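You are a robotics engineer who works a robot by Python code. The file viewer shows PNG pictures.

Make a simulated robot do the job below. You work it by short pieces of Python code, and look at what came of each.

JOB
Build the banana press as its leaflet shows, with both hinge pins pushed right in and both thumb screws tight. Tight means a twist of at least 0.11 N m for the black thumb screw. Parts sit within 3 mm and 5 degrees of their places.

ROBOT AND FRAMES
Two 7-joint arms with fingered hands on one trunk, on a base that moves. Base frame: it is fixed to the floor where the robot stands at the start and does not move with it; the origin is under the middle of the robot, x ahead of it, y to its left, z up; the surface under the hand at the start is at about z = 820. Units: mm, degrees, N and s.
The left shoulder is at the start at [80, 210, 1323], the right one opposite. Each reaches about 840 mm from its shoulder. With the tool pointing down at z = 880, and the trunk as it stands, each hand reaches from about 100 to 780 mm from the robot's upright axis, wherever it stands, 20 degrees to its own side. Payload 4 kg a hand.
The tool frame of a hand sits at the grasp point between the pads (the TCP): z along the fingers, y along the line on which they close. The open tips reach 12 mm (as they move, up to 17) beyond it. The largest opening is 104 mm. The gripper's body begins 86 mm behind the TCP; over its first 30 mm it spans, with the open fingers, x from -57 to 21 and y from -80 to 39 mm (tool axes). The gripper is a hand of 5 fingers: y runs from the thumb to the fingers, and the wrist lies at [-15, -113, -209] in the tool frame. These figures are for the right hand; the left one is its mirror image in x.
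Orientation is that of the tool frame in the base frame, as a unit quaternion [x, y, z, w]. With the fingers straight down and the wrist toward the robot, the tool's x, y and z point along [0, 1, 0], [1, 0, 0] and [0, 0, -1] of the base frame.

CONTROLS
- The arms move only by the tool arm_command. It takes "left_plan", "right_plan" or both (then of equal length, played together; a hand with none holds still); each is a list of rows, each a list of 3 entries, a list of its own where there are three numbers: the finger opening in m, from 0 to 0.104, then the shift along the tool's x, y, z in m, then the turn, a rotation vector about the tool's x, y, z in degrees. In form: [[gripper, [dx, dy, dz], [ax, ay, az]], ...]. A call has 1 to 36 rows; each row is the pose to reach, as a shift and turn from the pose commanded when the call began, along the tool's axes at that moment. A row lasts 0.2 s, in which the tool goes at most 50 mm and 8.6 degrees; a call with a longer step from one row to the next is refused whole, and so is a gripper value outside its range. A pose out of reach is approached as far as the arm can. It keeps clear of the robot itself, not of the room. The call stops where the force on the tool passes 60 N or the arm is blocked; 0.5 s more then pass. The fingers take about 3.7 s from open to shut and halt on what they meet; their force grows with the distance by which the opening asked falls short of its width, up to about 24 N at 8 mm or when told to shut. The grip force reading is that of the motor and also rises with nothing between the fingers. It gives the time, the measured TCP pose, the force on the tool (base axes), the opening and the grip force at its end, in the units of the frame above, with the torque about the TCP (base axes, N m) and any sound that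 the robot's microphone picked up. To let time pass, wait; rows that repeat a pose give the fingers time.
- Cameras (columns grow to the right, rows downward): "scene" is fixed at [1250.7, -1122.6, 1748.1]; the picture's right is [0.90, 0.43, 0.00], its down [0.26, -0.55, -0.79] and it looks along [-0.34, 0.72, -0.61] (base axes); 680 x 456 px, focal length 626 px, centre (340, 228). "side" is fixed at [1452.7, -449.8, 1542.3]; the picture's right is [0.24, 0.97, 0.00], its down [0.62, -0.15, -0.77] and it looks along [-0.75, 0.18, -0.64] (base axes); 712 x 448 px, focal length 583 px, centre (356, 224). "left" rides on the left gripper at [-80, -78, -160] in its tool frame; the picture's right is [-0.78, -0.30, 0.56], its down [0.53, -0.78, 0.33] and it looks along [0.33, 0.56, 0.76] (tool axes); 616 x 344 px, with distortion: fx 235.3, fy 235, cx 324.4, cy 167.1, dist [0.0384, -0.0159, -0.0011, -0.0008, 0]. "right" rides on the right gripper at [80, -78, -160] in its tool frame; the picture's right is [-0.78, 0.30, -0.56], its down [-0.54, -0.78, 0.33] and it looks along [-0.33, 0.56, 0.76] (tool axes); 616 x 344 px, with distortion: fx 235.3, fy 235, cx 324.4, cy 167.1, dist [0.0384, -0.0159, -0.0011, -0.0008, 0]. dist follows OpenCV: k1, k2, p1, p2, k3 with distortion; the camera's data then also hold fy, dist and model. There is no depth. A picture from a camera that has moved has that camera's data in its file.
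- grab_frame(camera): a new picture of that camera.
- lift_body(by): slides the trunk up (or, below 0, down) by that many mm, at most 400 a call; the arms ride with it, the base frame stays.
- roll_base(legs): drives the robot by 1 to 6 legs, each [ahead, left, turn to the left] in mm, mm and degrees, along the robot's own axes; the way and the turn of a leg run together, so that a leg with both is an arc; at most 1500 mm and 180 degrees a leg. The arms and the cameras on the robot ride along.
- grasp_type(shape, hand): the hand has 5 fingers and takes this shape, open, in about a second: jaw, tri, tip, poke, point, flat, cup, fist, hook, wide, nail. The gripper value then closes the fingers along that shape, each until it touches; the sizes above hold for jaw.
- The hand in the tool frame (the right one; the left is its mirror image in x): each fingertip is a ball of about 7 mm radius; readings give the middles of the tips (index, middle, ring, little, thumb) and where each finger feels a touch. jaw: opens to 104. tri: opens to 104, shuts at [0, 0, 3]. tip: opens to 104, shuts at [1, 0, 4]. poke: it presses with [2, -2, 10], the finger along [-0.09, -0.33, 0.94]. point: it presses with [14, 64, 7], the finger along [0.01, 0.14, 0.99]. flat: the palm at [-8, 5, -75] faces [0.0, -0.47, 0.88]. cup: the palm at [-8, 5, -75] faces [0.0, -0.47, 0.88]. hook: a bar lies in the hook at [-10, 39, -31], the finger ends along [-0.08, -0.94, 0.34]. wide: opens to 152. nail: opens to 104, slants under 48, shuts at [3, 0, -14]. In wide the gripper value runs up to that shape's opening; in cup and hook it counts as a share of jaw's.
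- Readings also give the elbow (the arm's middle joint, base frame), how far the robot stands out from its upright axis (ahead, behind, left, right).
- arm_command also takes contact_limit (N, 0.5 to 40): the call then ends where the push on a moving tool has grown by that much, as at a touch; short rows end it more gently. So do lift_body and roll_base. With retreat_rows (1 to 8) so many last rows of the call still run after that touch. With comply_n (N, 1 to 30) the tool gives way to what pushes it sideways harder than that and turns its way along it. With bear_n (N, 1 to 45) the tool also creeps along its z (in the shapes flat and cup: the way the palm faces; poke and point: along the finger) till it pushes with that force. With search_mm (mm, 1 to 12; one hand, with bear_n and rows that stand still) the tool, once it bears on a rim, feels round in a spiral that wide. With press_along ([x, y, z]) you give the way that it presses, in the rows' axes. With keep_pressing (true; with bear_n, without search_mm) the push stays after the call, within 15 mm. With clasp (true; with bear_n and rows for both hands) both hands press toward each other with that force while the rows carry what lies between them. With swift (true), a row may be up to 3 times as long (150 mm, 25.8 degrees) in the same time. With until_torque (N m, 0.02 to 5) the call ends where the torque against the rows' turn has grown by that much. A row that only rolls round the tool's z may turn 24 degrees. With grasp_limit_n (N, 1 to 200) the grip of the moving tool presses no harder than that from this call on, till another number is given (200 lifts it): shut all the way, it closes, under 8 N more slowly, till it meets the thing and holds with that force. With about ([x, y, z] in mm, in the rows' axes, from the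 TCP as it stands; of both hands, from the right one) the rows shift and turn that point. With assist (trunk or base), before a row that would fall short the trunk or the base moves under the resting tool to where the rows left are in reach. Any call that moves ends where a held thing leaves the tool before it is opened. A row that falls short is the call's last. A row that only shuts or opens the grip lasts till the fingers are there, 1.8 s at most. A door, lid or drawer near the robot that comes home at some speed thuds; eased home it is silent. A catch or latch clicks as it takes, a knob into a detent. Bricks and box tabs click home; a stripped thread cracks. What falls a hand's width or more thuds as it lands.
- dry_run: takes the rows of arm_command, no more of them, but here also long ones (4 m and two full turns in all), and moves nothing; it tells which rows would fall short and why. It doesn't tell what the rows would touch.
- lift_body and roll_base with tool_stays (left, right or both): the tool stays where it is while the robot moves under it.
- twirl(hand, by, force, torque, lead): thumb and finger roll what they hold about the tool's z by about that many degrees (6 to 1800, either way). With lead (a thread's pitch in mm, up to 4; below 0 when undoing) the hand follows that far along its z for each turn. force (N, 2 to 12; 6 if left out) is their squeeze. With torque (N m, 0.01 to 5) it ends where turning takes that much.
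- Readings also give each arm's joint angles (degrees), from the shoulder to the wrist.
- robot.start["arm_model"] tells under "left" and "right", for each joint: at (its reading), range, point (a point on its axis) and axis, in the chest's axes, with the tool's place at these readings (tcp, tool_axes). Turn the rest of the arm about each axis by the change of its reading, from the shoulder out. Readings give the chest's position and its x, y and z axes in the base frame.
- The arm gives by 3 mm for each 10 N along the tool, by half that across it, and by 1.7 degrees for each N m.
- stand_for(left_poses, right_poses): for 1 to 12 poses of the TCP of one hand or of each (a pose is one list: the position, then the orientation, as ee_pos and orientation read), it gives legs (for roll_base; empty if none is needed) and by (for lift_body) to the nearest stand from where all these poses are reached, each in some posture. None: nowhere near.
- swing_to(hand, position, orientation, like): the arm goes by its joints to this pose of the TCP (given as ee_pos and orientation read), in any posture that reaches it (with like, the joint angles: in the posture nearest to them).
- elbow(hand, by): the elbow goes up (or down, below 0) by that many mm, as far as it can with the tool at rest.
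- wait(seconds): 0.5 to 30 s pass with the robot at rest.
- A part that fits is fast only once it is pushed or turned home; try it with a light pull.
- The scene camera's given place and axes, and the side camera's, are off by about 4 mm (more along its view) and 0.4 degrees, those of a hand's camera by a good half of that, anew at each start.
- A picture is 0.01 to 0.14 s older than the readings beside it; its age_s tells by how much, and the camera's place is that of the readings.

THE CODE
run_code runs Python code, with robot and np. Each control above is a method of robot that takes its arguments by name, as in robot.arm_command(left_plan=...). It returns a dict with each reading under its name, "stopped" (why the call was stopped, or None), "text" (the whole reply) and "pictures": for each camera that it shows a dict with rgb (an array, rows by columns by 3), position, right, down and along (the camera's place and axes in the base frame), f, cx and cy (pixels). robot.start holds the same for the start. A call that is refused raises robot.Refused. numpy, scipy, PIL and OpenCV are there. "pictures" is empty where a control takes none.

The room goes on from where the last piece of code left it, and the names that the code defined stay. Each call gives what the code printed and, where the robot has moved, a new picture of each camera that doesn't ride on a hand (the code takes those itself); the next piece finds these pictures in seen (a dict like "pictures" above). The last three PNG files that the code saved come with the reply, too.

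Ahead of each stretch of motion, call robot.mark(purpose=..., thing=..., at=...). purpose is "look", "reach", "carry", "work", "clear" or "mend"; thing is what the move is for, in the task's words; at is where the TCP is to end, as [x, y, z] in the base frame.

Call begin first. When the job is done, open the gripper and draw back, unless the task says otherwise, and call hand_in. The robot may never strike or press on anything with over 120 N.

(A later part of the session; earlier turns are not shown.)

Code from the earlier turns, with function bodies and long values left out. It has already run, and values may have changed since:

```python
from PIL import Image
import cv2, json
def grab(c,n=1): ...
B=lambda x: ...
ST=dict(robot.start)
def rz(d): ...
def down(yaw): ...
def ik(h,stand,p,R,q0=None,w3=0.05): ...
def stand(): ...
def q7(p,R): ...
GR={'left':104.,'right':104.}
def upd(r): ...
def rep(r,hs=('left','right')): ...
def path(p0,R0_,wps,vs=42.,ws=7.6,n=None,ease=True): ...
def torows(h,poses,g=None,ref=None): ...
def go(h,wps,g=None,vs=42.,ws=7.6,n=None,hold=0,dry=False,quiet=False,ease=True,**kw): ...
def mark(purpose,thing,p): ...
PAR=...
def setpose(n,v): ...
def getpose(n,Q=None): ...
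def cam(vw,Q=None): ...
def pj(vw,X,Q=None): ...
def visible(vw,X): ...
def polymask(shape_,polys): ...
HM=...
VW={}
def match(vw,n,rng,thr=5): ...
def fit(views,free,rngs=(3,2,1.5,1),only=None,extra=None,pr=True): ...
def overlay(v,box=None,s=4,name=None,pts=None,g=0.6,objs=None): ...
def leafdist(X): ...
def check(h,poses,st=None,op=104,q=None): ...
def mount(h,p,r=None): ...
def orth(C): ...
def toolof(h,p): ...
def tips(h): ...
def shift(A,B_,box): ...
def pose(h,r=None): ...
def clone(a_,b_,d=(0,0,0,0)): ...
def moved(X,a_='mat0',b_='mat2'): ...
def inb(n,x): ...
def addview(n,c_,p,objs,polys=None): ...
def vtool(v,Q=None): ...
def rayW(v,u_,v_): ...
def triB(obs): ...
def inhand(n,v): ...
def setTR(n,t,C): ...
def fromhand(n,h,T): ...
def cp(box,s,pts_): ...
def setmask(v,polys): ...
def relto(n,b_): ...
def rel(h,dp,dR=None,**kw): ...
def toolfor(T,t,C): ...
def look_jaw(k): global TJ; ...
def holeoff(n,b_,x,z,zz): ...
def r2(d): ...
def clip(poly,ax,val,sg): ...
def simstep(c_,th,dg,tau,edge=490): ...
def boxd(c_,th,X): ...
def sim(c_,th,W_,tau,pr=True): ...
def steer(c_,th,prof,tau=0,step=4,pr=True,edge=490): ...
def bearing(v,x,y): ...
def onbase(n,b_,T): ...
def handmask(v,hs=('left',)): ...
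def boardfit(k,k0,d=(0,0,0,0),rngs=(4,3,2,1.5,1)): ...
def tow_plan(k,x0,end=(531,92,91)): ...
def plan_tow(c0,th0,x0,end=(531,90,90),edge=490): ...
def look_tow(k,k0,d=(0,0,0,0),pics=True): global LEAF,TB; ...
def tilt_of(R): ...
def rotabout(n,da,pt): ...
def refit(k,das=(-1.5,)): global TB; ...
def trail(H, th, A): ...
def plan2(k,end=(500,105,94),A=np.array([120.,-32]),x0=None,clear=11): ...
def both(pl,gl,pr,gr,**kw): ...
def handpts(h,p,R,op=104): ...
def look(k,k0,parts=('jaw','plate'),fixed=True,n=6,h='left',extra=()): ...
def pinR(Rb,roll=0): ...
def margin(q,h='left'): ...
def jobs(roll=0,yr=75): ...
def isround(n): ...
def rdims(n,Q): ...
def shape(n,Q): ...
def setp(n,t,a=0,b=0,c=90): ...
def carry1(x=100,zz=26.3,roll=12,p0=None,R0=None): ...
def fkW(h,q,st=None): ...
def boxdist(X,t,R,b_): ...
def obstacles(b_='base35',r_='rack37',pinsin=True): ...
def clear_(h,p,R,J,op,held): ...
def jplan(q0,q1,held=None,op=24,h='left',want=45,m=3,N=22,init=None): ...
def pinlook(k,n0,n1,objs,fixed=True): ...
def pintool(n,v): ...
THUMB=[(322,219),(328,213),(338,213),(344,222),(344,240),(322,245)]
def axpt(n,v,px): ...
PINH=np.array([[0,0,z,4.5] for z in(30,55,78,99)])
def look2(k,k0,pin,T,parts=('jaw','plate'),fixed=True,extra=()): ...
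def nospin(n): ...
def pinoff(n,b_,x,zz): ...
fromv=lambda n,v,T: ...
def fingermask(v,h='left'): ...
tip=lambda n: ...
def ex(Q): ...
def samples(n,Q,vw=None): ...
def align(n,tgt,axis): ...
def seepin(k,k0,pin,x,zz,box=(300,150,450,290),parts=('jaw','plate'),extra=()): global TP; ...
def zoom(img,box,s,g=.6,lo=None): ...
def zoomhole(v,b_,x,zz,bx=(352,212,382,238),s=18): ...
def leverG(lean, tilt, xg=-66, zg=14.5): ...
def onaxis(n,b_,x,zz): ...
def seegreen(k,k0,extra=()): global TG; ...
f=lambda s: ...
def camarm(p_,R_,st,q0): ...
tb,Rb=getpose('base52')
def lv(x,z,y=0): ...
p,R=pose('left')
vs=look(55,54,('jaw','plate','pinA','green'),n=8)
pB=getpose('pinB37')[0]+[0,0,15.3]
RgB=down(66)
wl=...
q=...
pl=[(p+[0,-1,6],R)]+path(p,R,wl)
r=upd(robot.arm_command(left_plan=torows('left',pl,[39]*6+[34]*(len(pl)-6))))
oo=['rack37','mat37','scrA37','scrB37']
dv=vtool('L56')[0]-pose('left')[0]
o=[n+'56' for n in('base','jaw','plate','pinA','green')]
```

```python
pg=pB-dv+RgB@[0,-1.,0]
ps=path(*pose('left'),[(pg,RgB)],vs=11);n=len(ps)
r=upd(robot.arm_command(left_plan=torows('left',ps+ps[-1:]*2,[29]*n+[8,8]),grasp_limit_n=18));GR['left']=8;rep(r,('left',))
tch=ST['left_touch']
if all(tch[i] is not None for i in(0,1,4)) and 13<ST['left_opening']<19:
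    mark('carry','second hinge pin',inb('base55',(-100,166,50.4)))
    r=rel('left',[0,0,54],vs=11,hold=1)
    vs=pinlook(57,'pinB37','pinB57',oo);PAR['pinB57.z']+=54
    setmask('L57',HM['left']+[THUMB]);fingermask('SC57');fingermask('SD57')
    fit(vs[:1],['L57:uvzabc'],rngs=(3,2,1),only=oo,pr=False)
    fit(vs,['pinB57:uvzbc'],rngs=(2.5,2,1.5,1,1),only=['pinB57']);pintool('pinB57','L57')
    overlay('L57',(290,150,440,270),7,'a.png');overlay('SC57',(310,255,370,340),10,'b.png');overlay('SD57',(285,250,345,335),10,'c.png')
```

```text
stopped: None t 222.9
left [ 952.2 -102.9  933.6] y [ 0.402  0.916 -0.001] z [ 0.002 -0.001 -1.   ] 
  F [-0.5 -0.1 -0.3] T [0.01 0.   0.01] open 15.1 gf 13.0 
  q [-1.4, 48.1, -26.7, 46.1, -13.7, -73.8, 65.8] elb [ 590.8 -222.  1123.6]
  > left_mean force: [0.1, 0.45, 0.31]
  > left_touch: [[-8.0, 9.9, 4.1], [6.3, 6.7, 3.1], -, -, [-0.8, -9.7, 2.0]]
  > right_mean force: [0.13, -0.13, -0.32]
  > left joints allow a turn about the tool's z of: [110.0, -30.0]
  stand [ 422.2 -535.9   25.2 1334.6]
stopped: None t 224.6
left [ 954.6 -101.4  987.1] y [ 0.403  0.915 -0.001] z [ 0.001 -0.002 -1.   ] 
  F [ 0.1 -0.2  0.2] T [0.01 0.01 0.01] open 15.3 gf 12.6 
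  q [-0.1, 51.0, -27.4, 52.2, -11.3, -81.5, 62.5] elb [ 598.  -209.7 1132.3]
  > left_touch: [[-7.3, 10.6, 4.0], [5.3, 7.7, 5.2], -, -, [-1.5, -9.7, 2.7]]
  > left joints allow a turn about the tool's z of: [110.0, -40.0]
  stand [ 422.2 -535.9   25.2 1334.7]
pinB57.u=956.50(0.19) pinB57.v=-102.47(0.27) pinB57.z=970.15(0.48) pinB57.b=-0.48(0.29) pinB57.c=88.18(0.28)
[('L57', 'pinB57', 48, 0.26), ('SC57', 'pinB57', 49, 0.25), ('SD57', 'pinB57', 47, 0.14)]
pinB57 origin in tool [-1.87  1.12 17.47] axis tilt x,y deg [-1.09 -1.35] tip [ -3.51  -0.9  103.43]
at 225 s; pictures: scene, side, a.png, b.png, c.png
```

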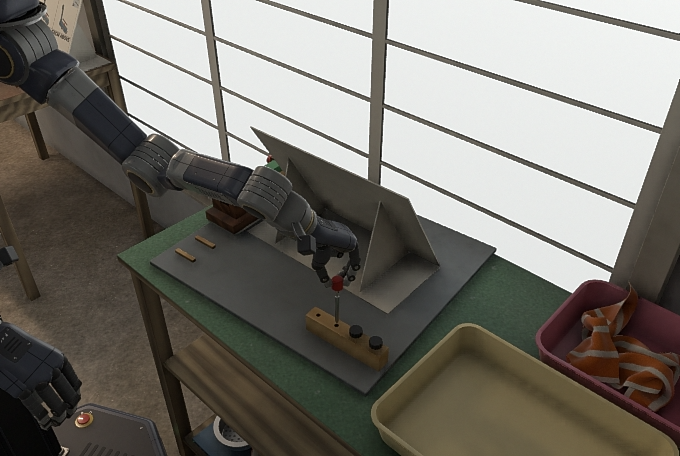

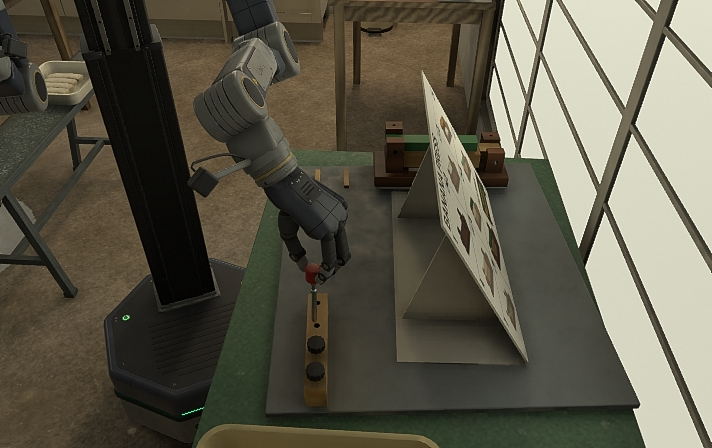

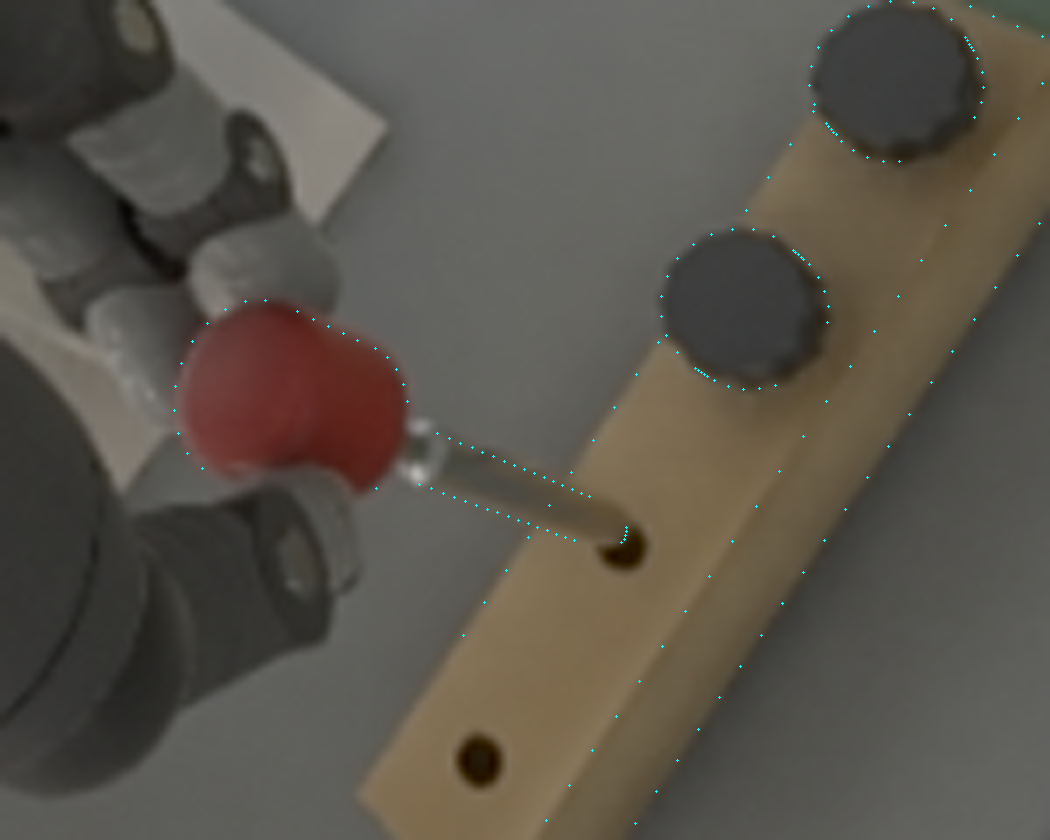

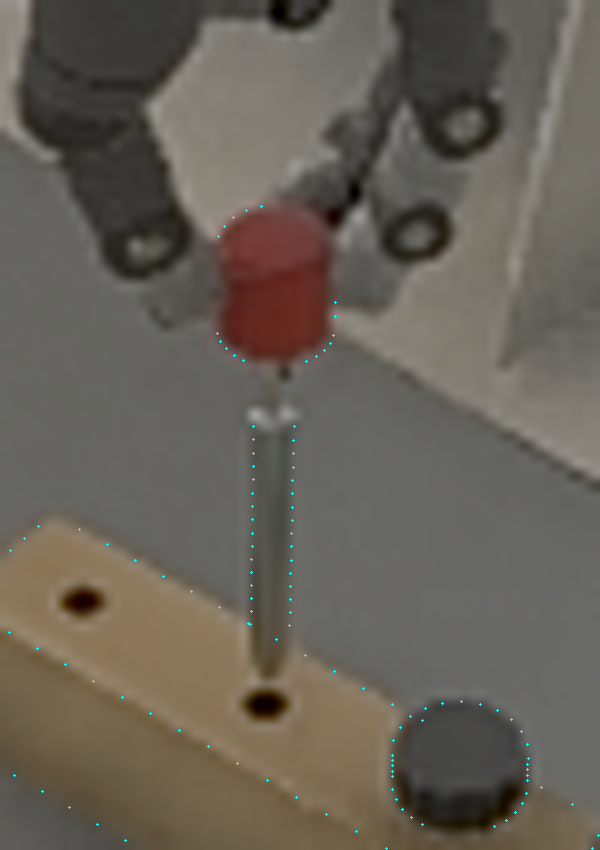

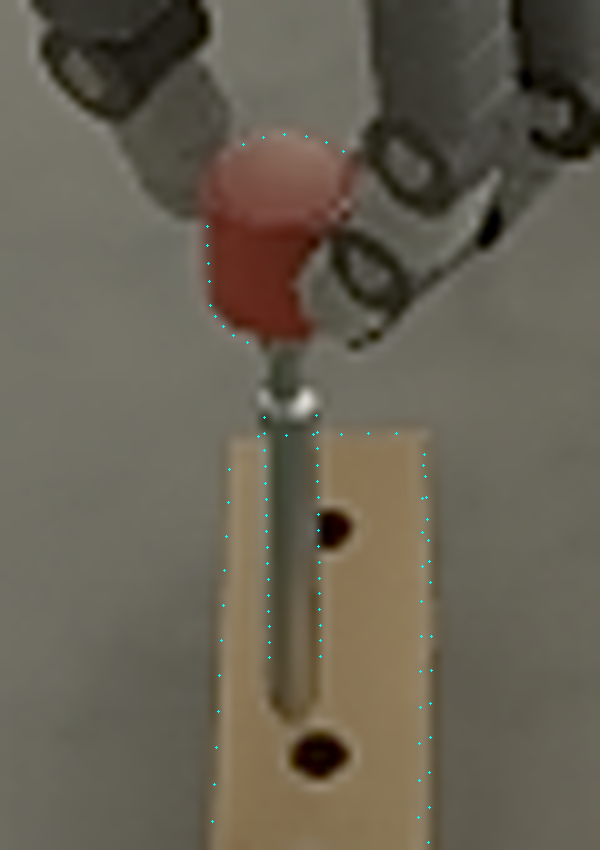

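```python
TP=inhand('pinB57','L57');tb,Rb=getpose('base55')
_clear0=clear_
def clear_(h,p,R,J,op,held):
    c_=p+R@[-80,-78,-160];d=J[2]-J[1];s=np.clip((c_-J[1])@d/(d@d),0,1)
    return np.r_[_clear0(h,p,R,J,op,held),np.linalg.norm(c_-J[1]-s*d)-30]
OBS=obstacles('base55',pinsin=False)
Rp=pinR(Rb,-20);pre=inb('base55',(-100,166,50.4+2));qb,e,J=ik('left',stand(),pre,Rp,[80,5,35,70,70,-95,0]);print(qb,e,np.linalg.norm(J[2]-J[0]))
W3,Q3=jplan(ST['left_joint angles'],qb,PINH,init=[[5,25,-15,95,-10,-90,50],[35,-5,0,120,15,-85,30],[70,-10,25,105,50,-90,10]],want=50)
wl=W3[1:-1]+[(pre,Rp)];wl[0]=(wl[0][0]+[6,0,5],wl[0][1])
go('left',wl,dry=True,vs=40,ws=6.5)
go('left',wl+[(inb('base55',(-100,58,50.4)),Rp)],dry=True,vs=40,ws=6.5)
```

```text
[  96.   14.   32.   55.   62. -105.  -11.] 0.0 512.5417056201378
cost 74.8 ['leaf', 'table', 'board', 'press', 'posts', 'rack', 'stand']
[ 957. -101.  990.] [ 0. -0. -1.] [ -0.  51. -27.  52. -11. -82.  62.] [105.  66.  47. 266. 227.  -1.  70.  83.]
[ 915.  -95. 1003.] [ 0.1  -0.1  -0.99] [  7.  42. -25.  70.  -8. -85.  60.] [ 90.  80.  61. 234. 197.  12.  56.  83.]
[ 864.  -89. 1017.] [ 0.2  -0.18 -0.96] [ 15.  33. -23.  86.  -4. -88.  57.] [ 77.  96.  77. 216. 184.  30.  51.  83.]
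[ 806.  -90. 1024.] [ 0.29 -0.26 -0.92] [ 22.  23. -20. 101.   1. -89.  53.] [ 74. 107.  88. 214. 190.  66.  51.  83.]
[ 748.  -99. 1022.] [ 0.37 -0.33 -0.87] [ 30.  12. -18. 112.   7. -89.  48.] [ 79. 111.  92. 212. 178. 111.  53.  83.]
[ 692. -103. 1018.] [ 0.46 -0.38 -0.8 ] [ 40.   2. -13. 119.  16. -88.  41.] [ 79. 113.  94. 172. 129. 157.  49.  83.]
[ 631.  -94. 1012.] [ 0.55 -0.39 -0.74] [ 51.  -6.  -7. 123.  25. -89.  33.] [ 72. 113.  94. 143.  87. 206.  48.  83.]
[ 556.  -75. 1004.] [ 0.65 -0.33 -0.69] [ 64. -10.   3. 123.  36. -92.  22.] [ 79. 110.  91. 119.  65. 268.  95.  83.]
[475. -63. 993.] [ 0.75 -0.23 -0.62] [ 77. -10.  13. 118.  47. -97.  11.] [138. 106.  87.  85.  50. 337. 129.  83.]
[404. -60. 978.] [ 0.84 -0.09 -0.53] [  88.   -7.   22.  108.   55. -101.    1.] [196. 100.  81.  69.  55. 399. 168.  82.]
[359. -51. 957.] [ 0.92  0.01 -0.39] [  93.   -2.   28.   93.   60. -103.   -5.] [201.  93.  74.  54.  40. 436. 195.  81.]
[341. -28. 934.] [ 0.98  0.05 -0.2 ] [  96.    6.   31.   75.   61. -105.   -9.] [191.  88.  69.  50.  26. 452. 201.  80.]
[346.   4. 918.] [1.   0.04 0.01] [  96.   14.   32.   55.   62. -105.  -11.] [164.  86.  74.  52.  15. 451. 191.  78.]
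22 rows every row is in reach
left fingertips at the last pose, as now bent (base frame): [[338.0, -78.0, 923.0], [334.0, -87.0, 907.0], [262.0, -90.0, 898.0], [257.0, -94.0, 887.0], [328.0, -108.0, 924.0]]
24 rows every row is in reach
left fingertips at the last pose, as now bent (base frame): [[443.0, -104.0, 920.0], [439.0, -113.0, 905.0], [367.0, -116.0, 895.0], [362.0, -120.0, 885.0], [433.0, -134.0, 922.0]]
at 225 s; pictures: scene, side
```

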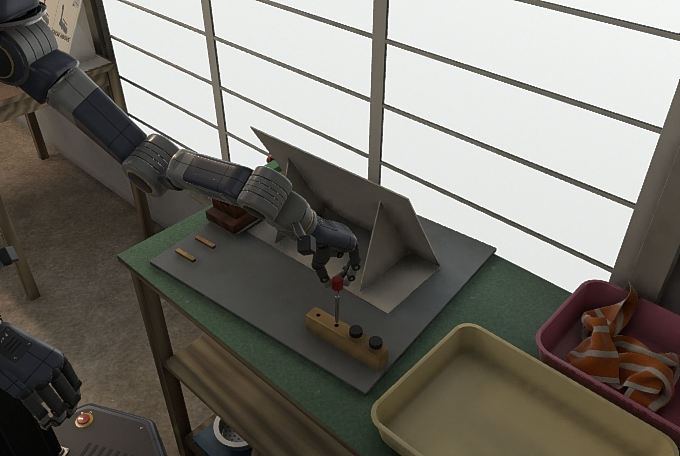

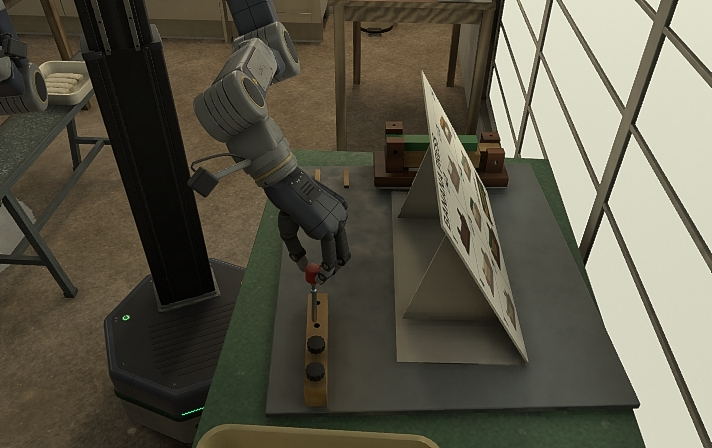

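```python
mark('carry','second hinge pin',pre)
r=go('left',wl,vs=38,ws=6.2,hold=1)
PARTS=('jaw','plate','pinA','green')
def seepin2(k,k0,rg=(2,1.5,1,1),box=(300,170,440,280)):
    global TP
    vs=look2(k,k0,'pinB',TP,PARTS);fingermask(f'SC{k}');fingermask(f'SD{k}');n=f'pinB{k}';b_=f'base{k}'
    J=ik('left',stand(),*pose('left'),ST['left_joint angles'],w3=0)[2]
    for v in vs[1:]:
        m=VW[v]['mask'].astype(np.uint8);c_=cam(VW[v])
        for A,B_,r_ in((J[0],J[1],52),(J[1],J[2],40)):
            uv=pj(VW[v],np.array([A,B_]));cv2.line(m,tuple(map(int,uv[0])),tuple(map(int,uv[1])),1,int(2*r_*c_['f']/((B(A)-c_['position'])@c_['along'])))
        VW[v]['mask']=m>0
    fit(vs[:1],[f'L{k}:uvzabc'],rngs=(3,2,1.5,1),only=[b_,f'jaw{k}'],pr=False);fromv(n,f'L{k}',TP);nospin(n);pinoff(n,b_,-100,'zt')
    fit(vs,[n+':uvzac',f'L{k}:uvzabc'],rngs=rg,only=[n,b_,f'jaw{k}']);pinoff(n,b_,-100,'zt');pintool(n,f'L{k}');TP=inhand(n,f'L{k}')
    overlay(f'L{k}',box,9,'a.png',pts=[tip(n),inb(b_,(-100,45.4,50.4))]);overlay(f'SD{k}',(360,85,430,150),11,'b.png');overlay(f'SC{k}',(150,140,250,220),9,'c.png');return vs
vs=seepin2(58,55,(3,2,1.5,1,1))
```

```text
stopped: None t 230.5
left [342.4   3.2 919.8] y [-0.042  0.939 -0.341] z [ 0.999  0.043 -0.006] 
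  F [-0.1  0.2 -1.4] T [0.02 0.04 0.  ] open 15.2 gf 12.3 
  q [84.8, 15.4, 48.0, 56.7, 56.3, -107.3, -12.3] elb [ 392.3 -247.2 1042.1]
  > left_touch: [[-6.7, 11.4, 4.3], [5.1, 7.6, 6.2], -, -, [-1.8, -10.5, 1.7]]
  > left joints allow a turn about the tool's z of: [40.0, -60.0]
  stand [ 422.2 -535.9   25.2 1335.1]
pinB58 knob [  1.54 105.5    5.83] tip [ 0.13 19.53  7.74] tilt [ 0.94 -1.27]
pinB58.u=358.48(0.63) pinB58.v=6.45(0.31) pinB58.z=921.67(0.38) pinB58.a=92.99(0.46) pinB58.c=2.71(0.77)
[('L58', 'base58', 233, 0.24), ('L58', 'jaw58', 71, 0.5), ('L58', 'pinB58', 58, 0.24), ('SC58', 'base58', 239, 0.25), ('SC58', 'jaw58', 43, 0.5), ('SC58', 'pinB58', 35, 0.24), ('SD58', 'base58', 326, 0.25), ('SD58', 'jaw58', 54, 0.37), ('SD58', 'pinB58', 37, 0.15)]
pinB58 knob [  1.92 105.97   6.67] tip [ 2.6  20.06  2.76] tilt [-0.45  2.6 ]
pinB58 origin in tool [-2.76  1.24 17.11] axis tilt x,y deg [2.07 1.29] tip [  0.34   3.18 103.04]
at 231 s; pictures: scene, side, a.png, b.png, c.png
```

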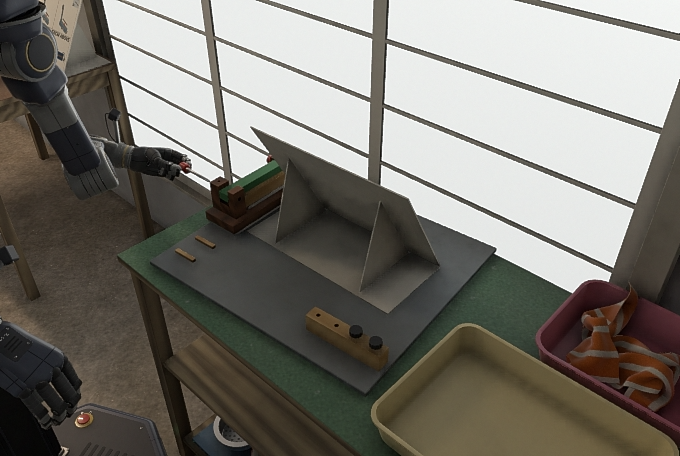

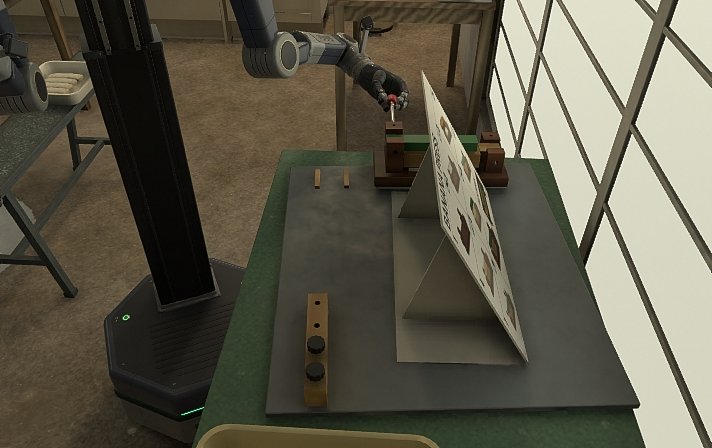

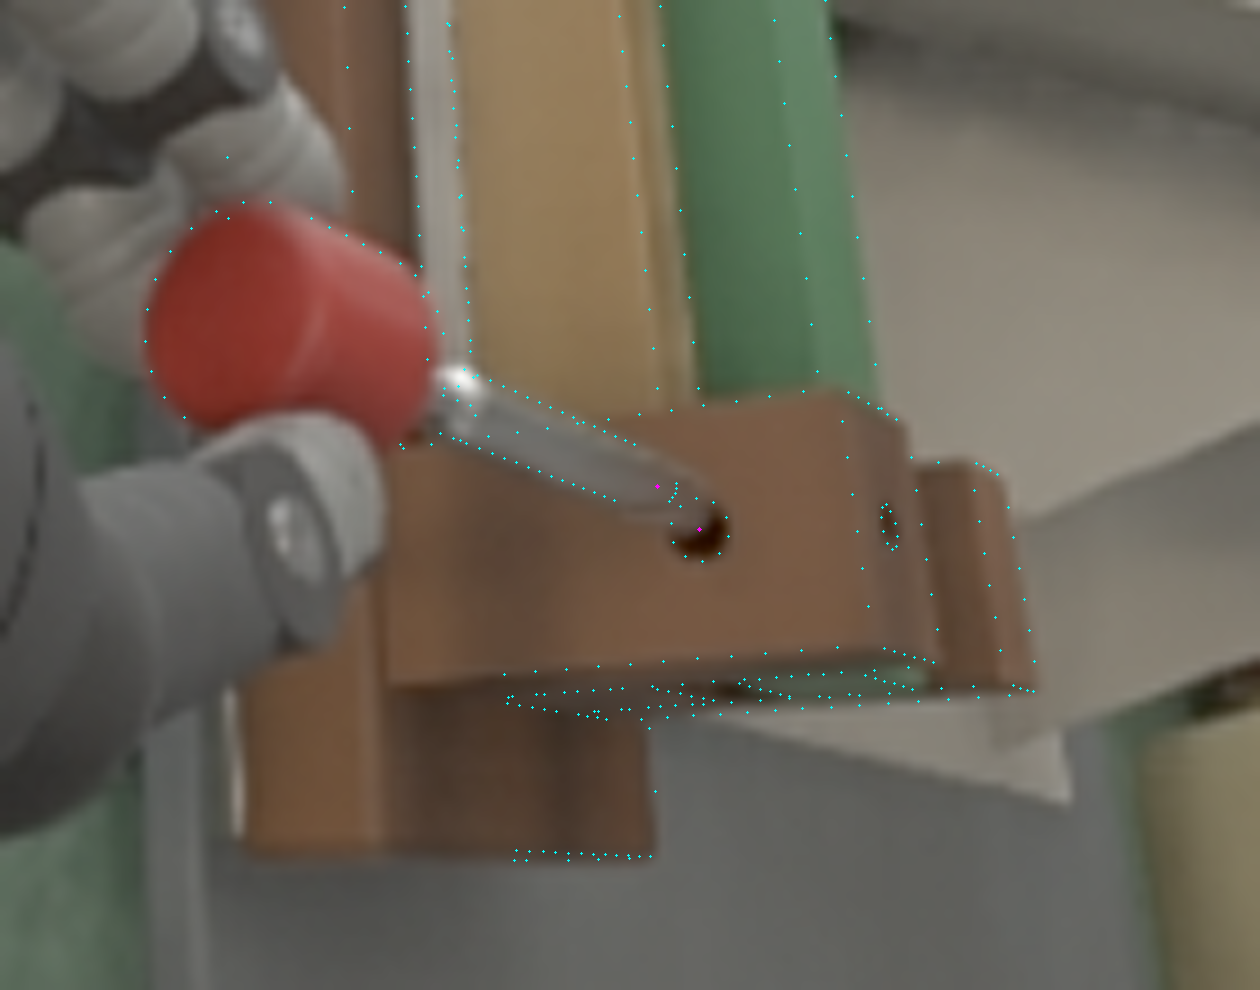

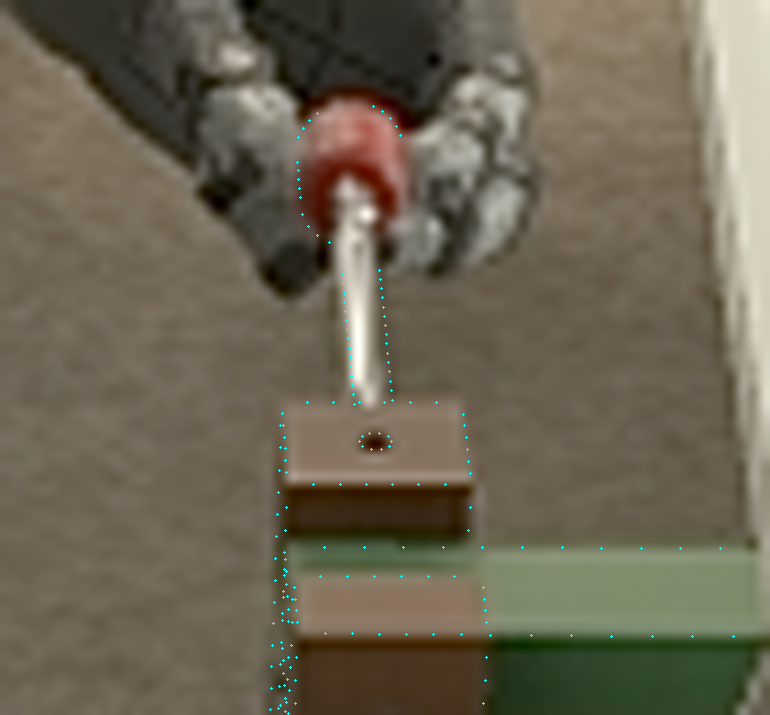

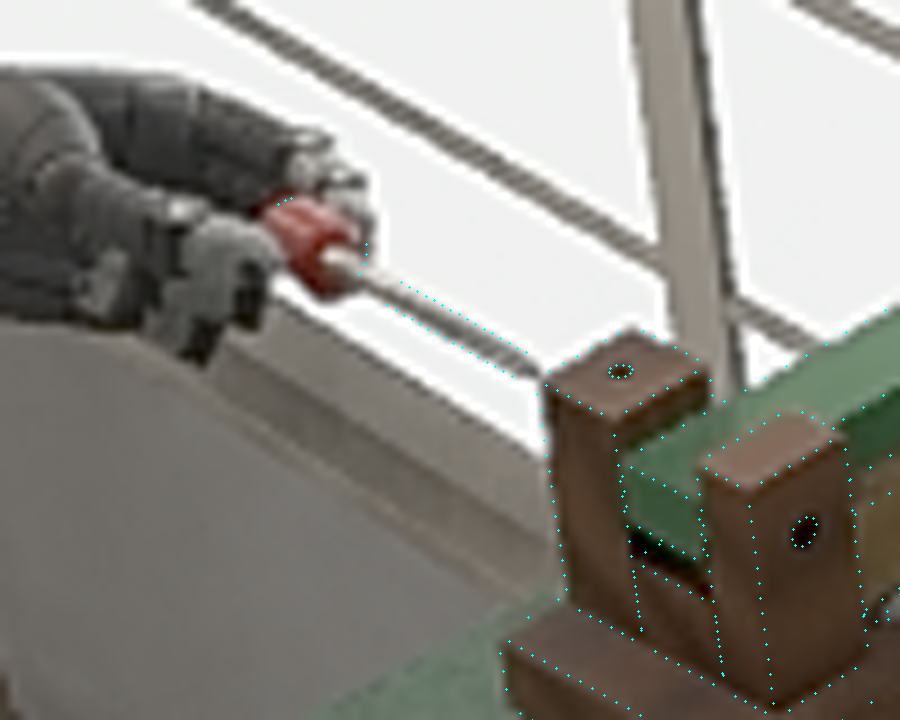

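```python
def tipfit(k,endpx):
    global TP
    n=f'pinB{k}';b_=f'base{k}';vs=[f'L{k}',f'SC{k}',f'SD{k}']
    def ex(Q):
        t,C=getpose(n,Q);return (pj(VW[f'L{k}'],t-C[:,1]*92.,Q)[0]-endpx)/.25
    fit(vs,[n+':uvzac',f'L{k}:uvzabc'],rngs=(1.5,1,1,1),only=[n,b_],extra=ex,pr=False);pinoff(n,b_,-100,'zt');pintool(n,f'L{k}');TP=inhand(n,f'L{k}')
tipfit(58,np.array([300+709/9-.5,170+516/9-.5]))
overlay('L58',(345,205,395,240),22,'a.png',pts=[tip('pinB58')]);overlay('SC58',(170,155,230,195),15,'c.png',pts=[tip('pinB58')]);overlay('SD58',(375,90,415,130),15,'b.png')
fit(vs,['green58:uv'],rngs=(1.5,1),only=['green58'],pr=False);print('hole',holeoff('green58','base58',-100,'zt','gz'))
```

```text
pinB58 knob [  1.75 105.14   7.21] tip [-0.37 19.16  6.9 ] tilt [1.41 0.21]
pinB58 origin in tool [-3.25  0.93 17.59] axis tilt x,y deg [ 0.48 -1.29] tip [ -2.54  -1.   103.56]
hole [ 0.01 -0.13  0.13]
at 231 s; pictures: a.png, c.png, b.png
```

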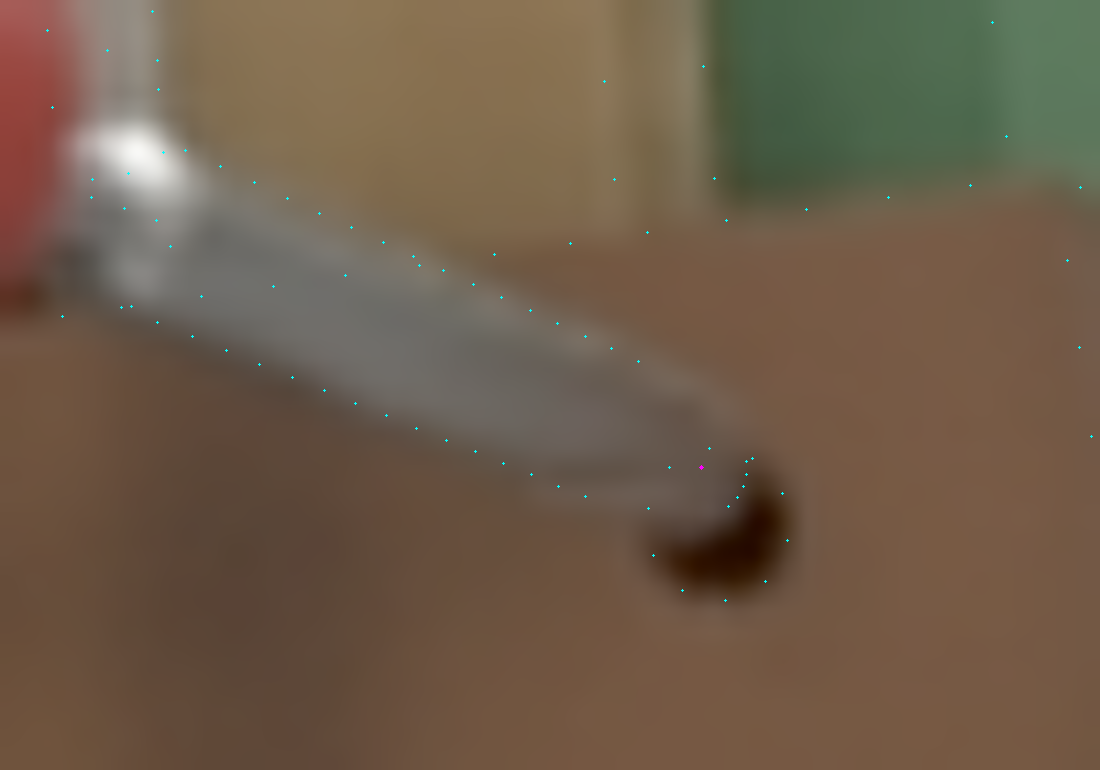

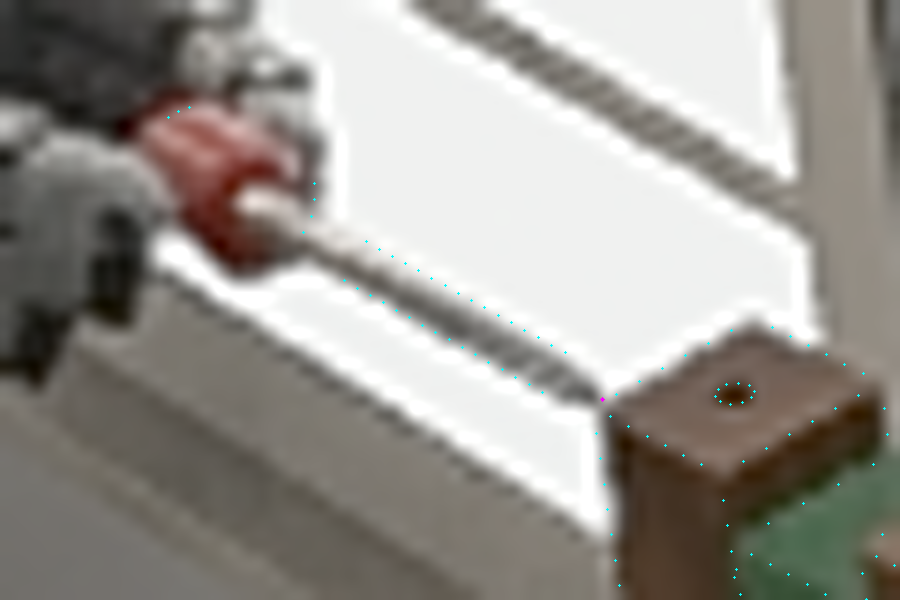

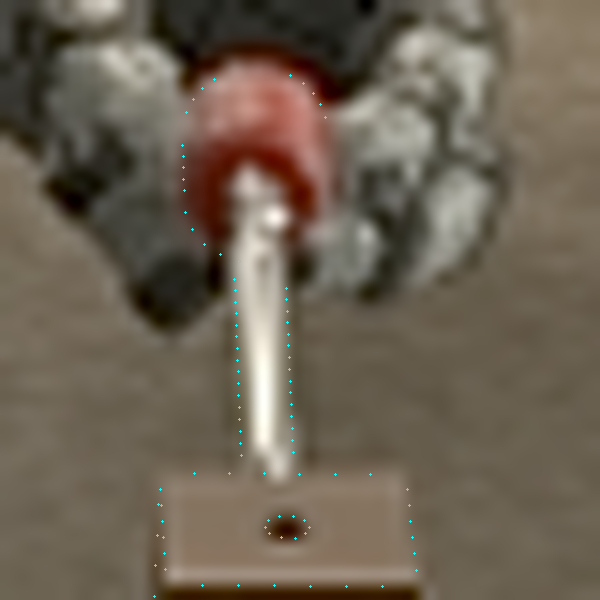

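```python
pt=align('pinB58',inb('base58',(-100.2,45.4+86+2,50.3)),Rb[:,1]);ax=-Rb[:,1]
mark('carry','second hinge pin',pt[0])
r=go('left',[(pt[0]-ax*5,pt[1]),pt],vs=5,hold=1)
vs=seepin2(59,58,(1,1))
Image.fromarray(zoomhole('L59','base59',-100,'zt',(355,210,392,240),22)).save('b.png')
```

```text
stopped: None t 232.2
left [360.1   1.9 912.9] y [-0.061  0.939 -0.34 ] z [ 0.998  0.063 -0.004] 
  F [ 0.2  0.3 -1.1] T [-0.    0.01 -0.01] open 15.2 gf 12.8 
  q [79.6, 11.3, 48.6, 59.0, 61.4, -103.3, -11.7] elb [ 404.4 -266.4 1036.8]
  > left_touch: [[-7.3, 10.8, 4.1], [5.0, 7.4, 5.3], -, -, [-0.6, -9.0, 1.8]]
  > left joints allow a turn about the tool's z of: [50.0, -60.0]
  stand [ 422.2 -535.9   25.2 1335.1]
pinB59 knob [ 0.22 88.55  0.13] tip [-0.15  2.55 -0.07] tilt [0.25 0.13]
pinB59.u=376.71(0.70) pinB59.v=5.78(0.37) pinB59.z=913.94(0.45) pinB59.a=92.24(0.32) pinB59.c=-0.30(0.31)
[('L59', 'base59', 228, 0.22), ('L59', 'jaw59', 66, 0.38), ('L59', 'pinB59', 54, 0.25), ('SC59', 'base59', 243, 0.25), ('SC59', 'jaw59', 43, 0.5), ('SC59', 'pinB59', 28, 0.21), ('SD59', 'base59', 329, 0.25), ('SD59', 'jaw59', 53, 0.37), ('SD59', 'pinB59', 31, 0.44)]
pinB59 knob [ 0.45 87.78 -1.03] tip [-0.01  1.78 -0.41] tilt [ 0.3  -0.41]
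pinB59 origin in tool [-2.27  1.53 18.35] axis tilt x,y deg [-0.01 -1.52] tip [ -2.29  -0.76 104.32]
at 232 s; pictures: scene, side, a.png, c.png, b.png
```

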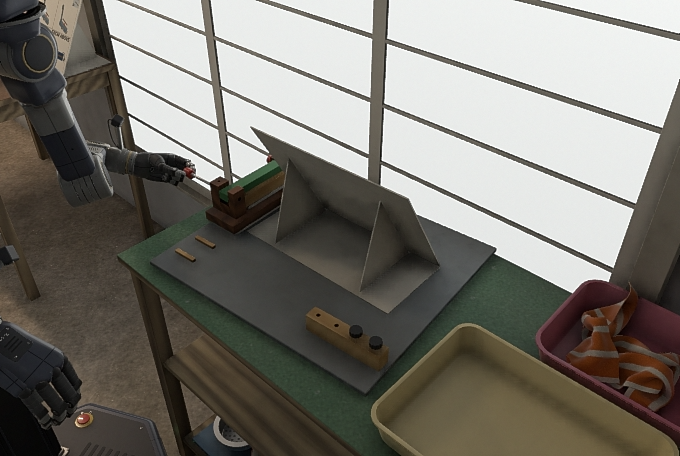

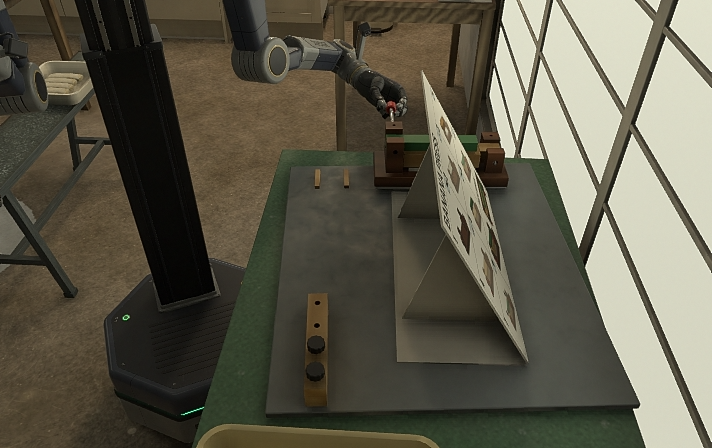

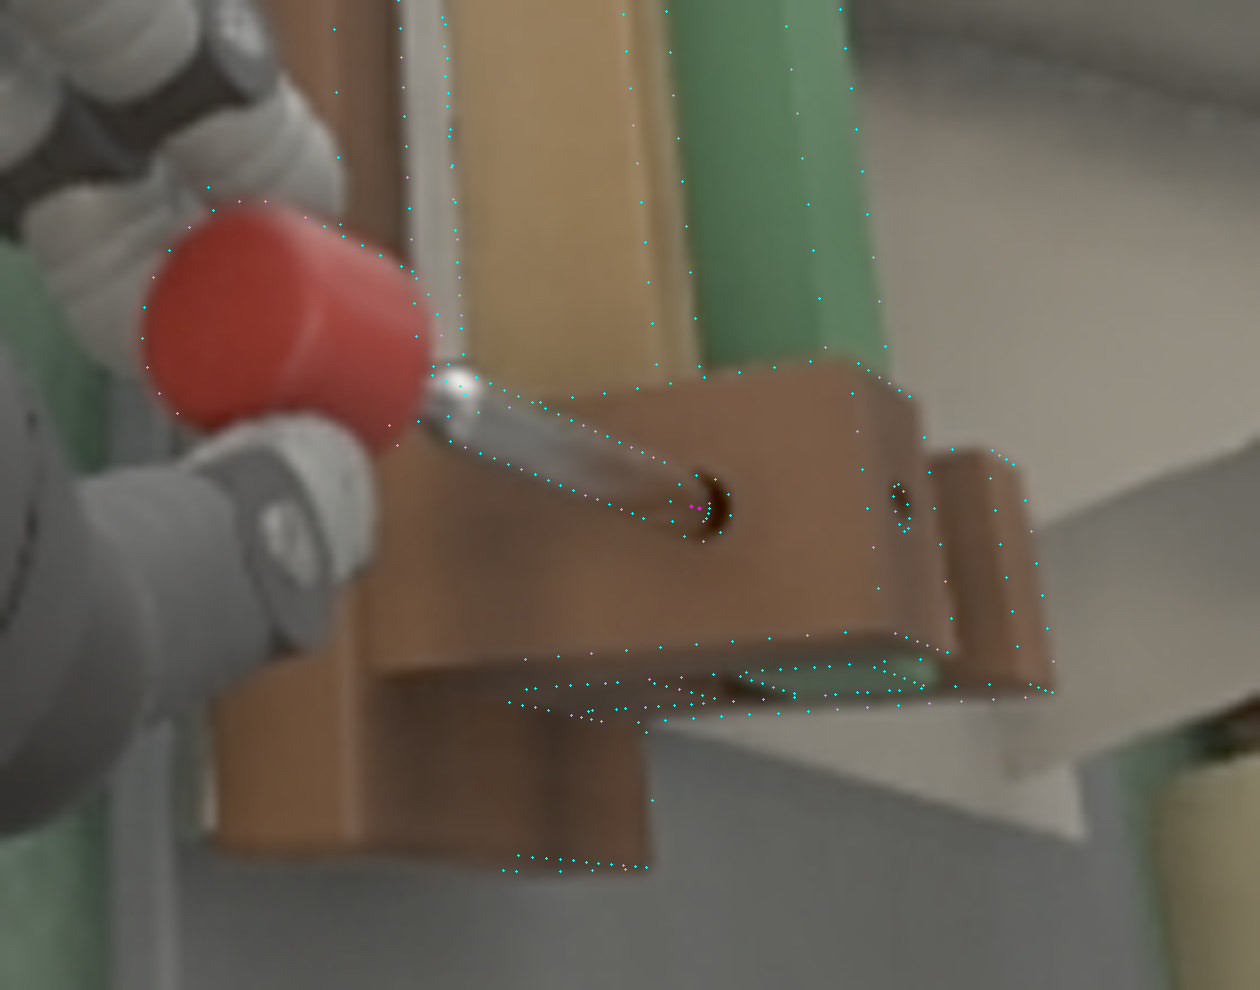

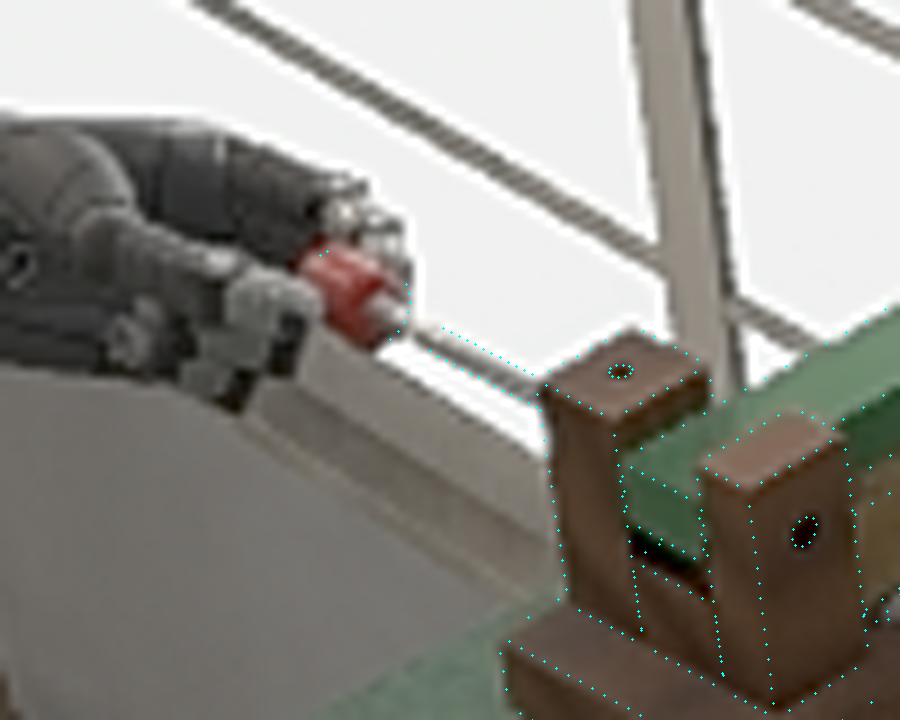

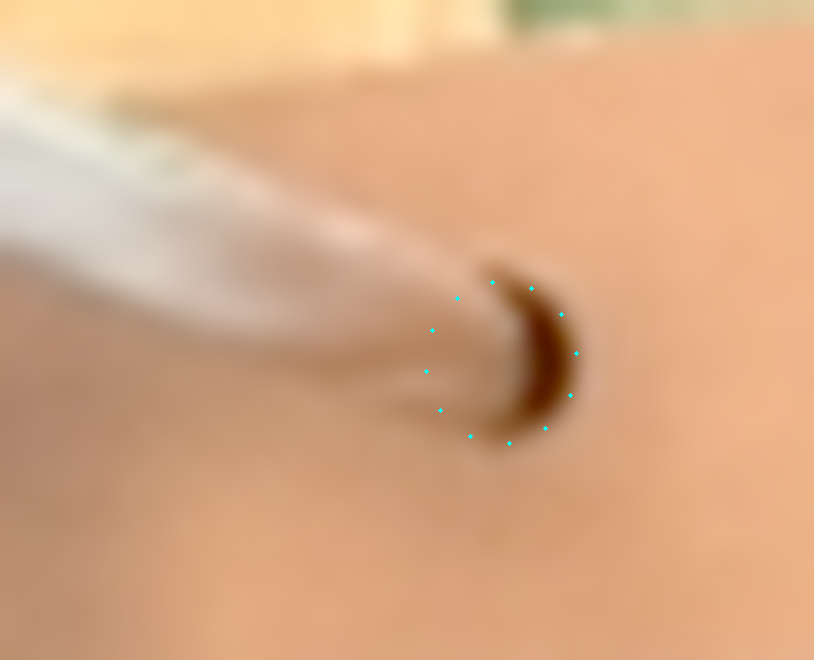

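```python
p,R=pose('left')
mark('work','second hinge pin',p+ax*87)
ds=np.r_[.8,2,3.5,5.5,np.arange(8,79,2.6)]
ps=[(p+ax*d+Rb@[.2 if d<12 else 0,0,.3 if d<12 else .3+.4*(d-12)/66],R) for d in ds]
r=upd(robot.arm_command(left_plan=torows('left',ps),contact_limit=3.5));rep(r,('left',));print('went',((pose('left')[0]-p)@Rb).round(1))
vs=seepin(60,59,'pinB',-100,'zt',parts=PARTS)
```

```text
stopped: None t 239.1
left [436.    6.2 913. ] y [-0.062  0.939 -0.338] z [ 0.998  0.064 -0.005] 
  F [-0.   0.7 -0.8] T [-0.01  0.05 -0.01] open 14.0 gf 12.7 
  q [62.6, -2.4, 40.2, 69.3, 80.7, -85.2, -6.1] elb [ 415.  -342.  1038.4]
  > left_touch: [[-6.8, 10.1, 4.3], [4.5, 8.3, 5.3], -, -, [-0.8, -9.0, 3.0]]
  > left joints allow a turn about the tool's z of: [60.0, -80.0]
  stand [ 422.2 -535.9   25.2 1335.1]
went [  0.9 -76.    0.2]
base60.u=505.30(0.22) base60.v=111.00(0.11) base60.a=92.64(0.10)
[('L60', 'base60', 185, 0.21), ('SC60', 'base60', 223, 0.23), ('SD60', 'base60', 303, 0.24)]
pinB60 knob [ 0.62 10.74 -0.01] tip [ -0.01 -75.26   0.58] tilt [ 0.42 -0.39]
at 239 s; pictures: scene, side, a.png, b.png
```

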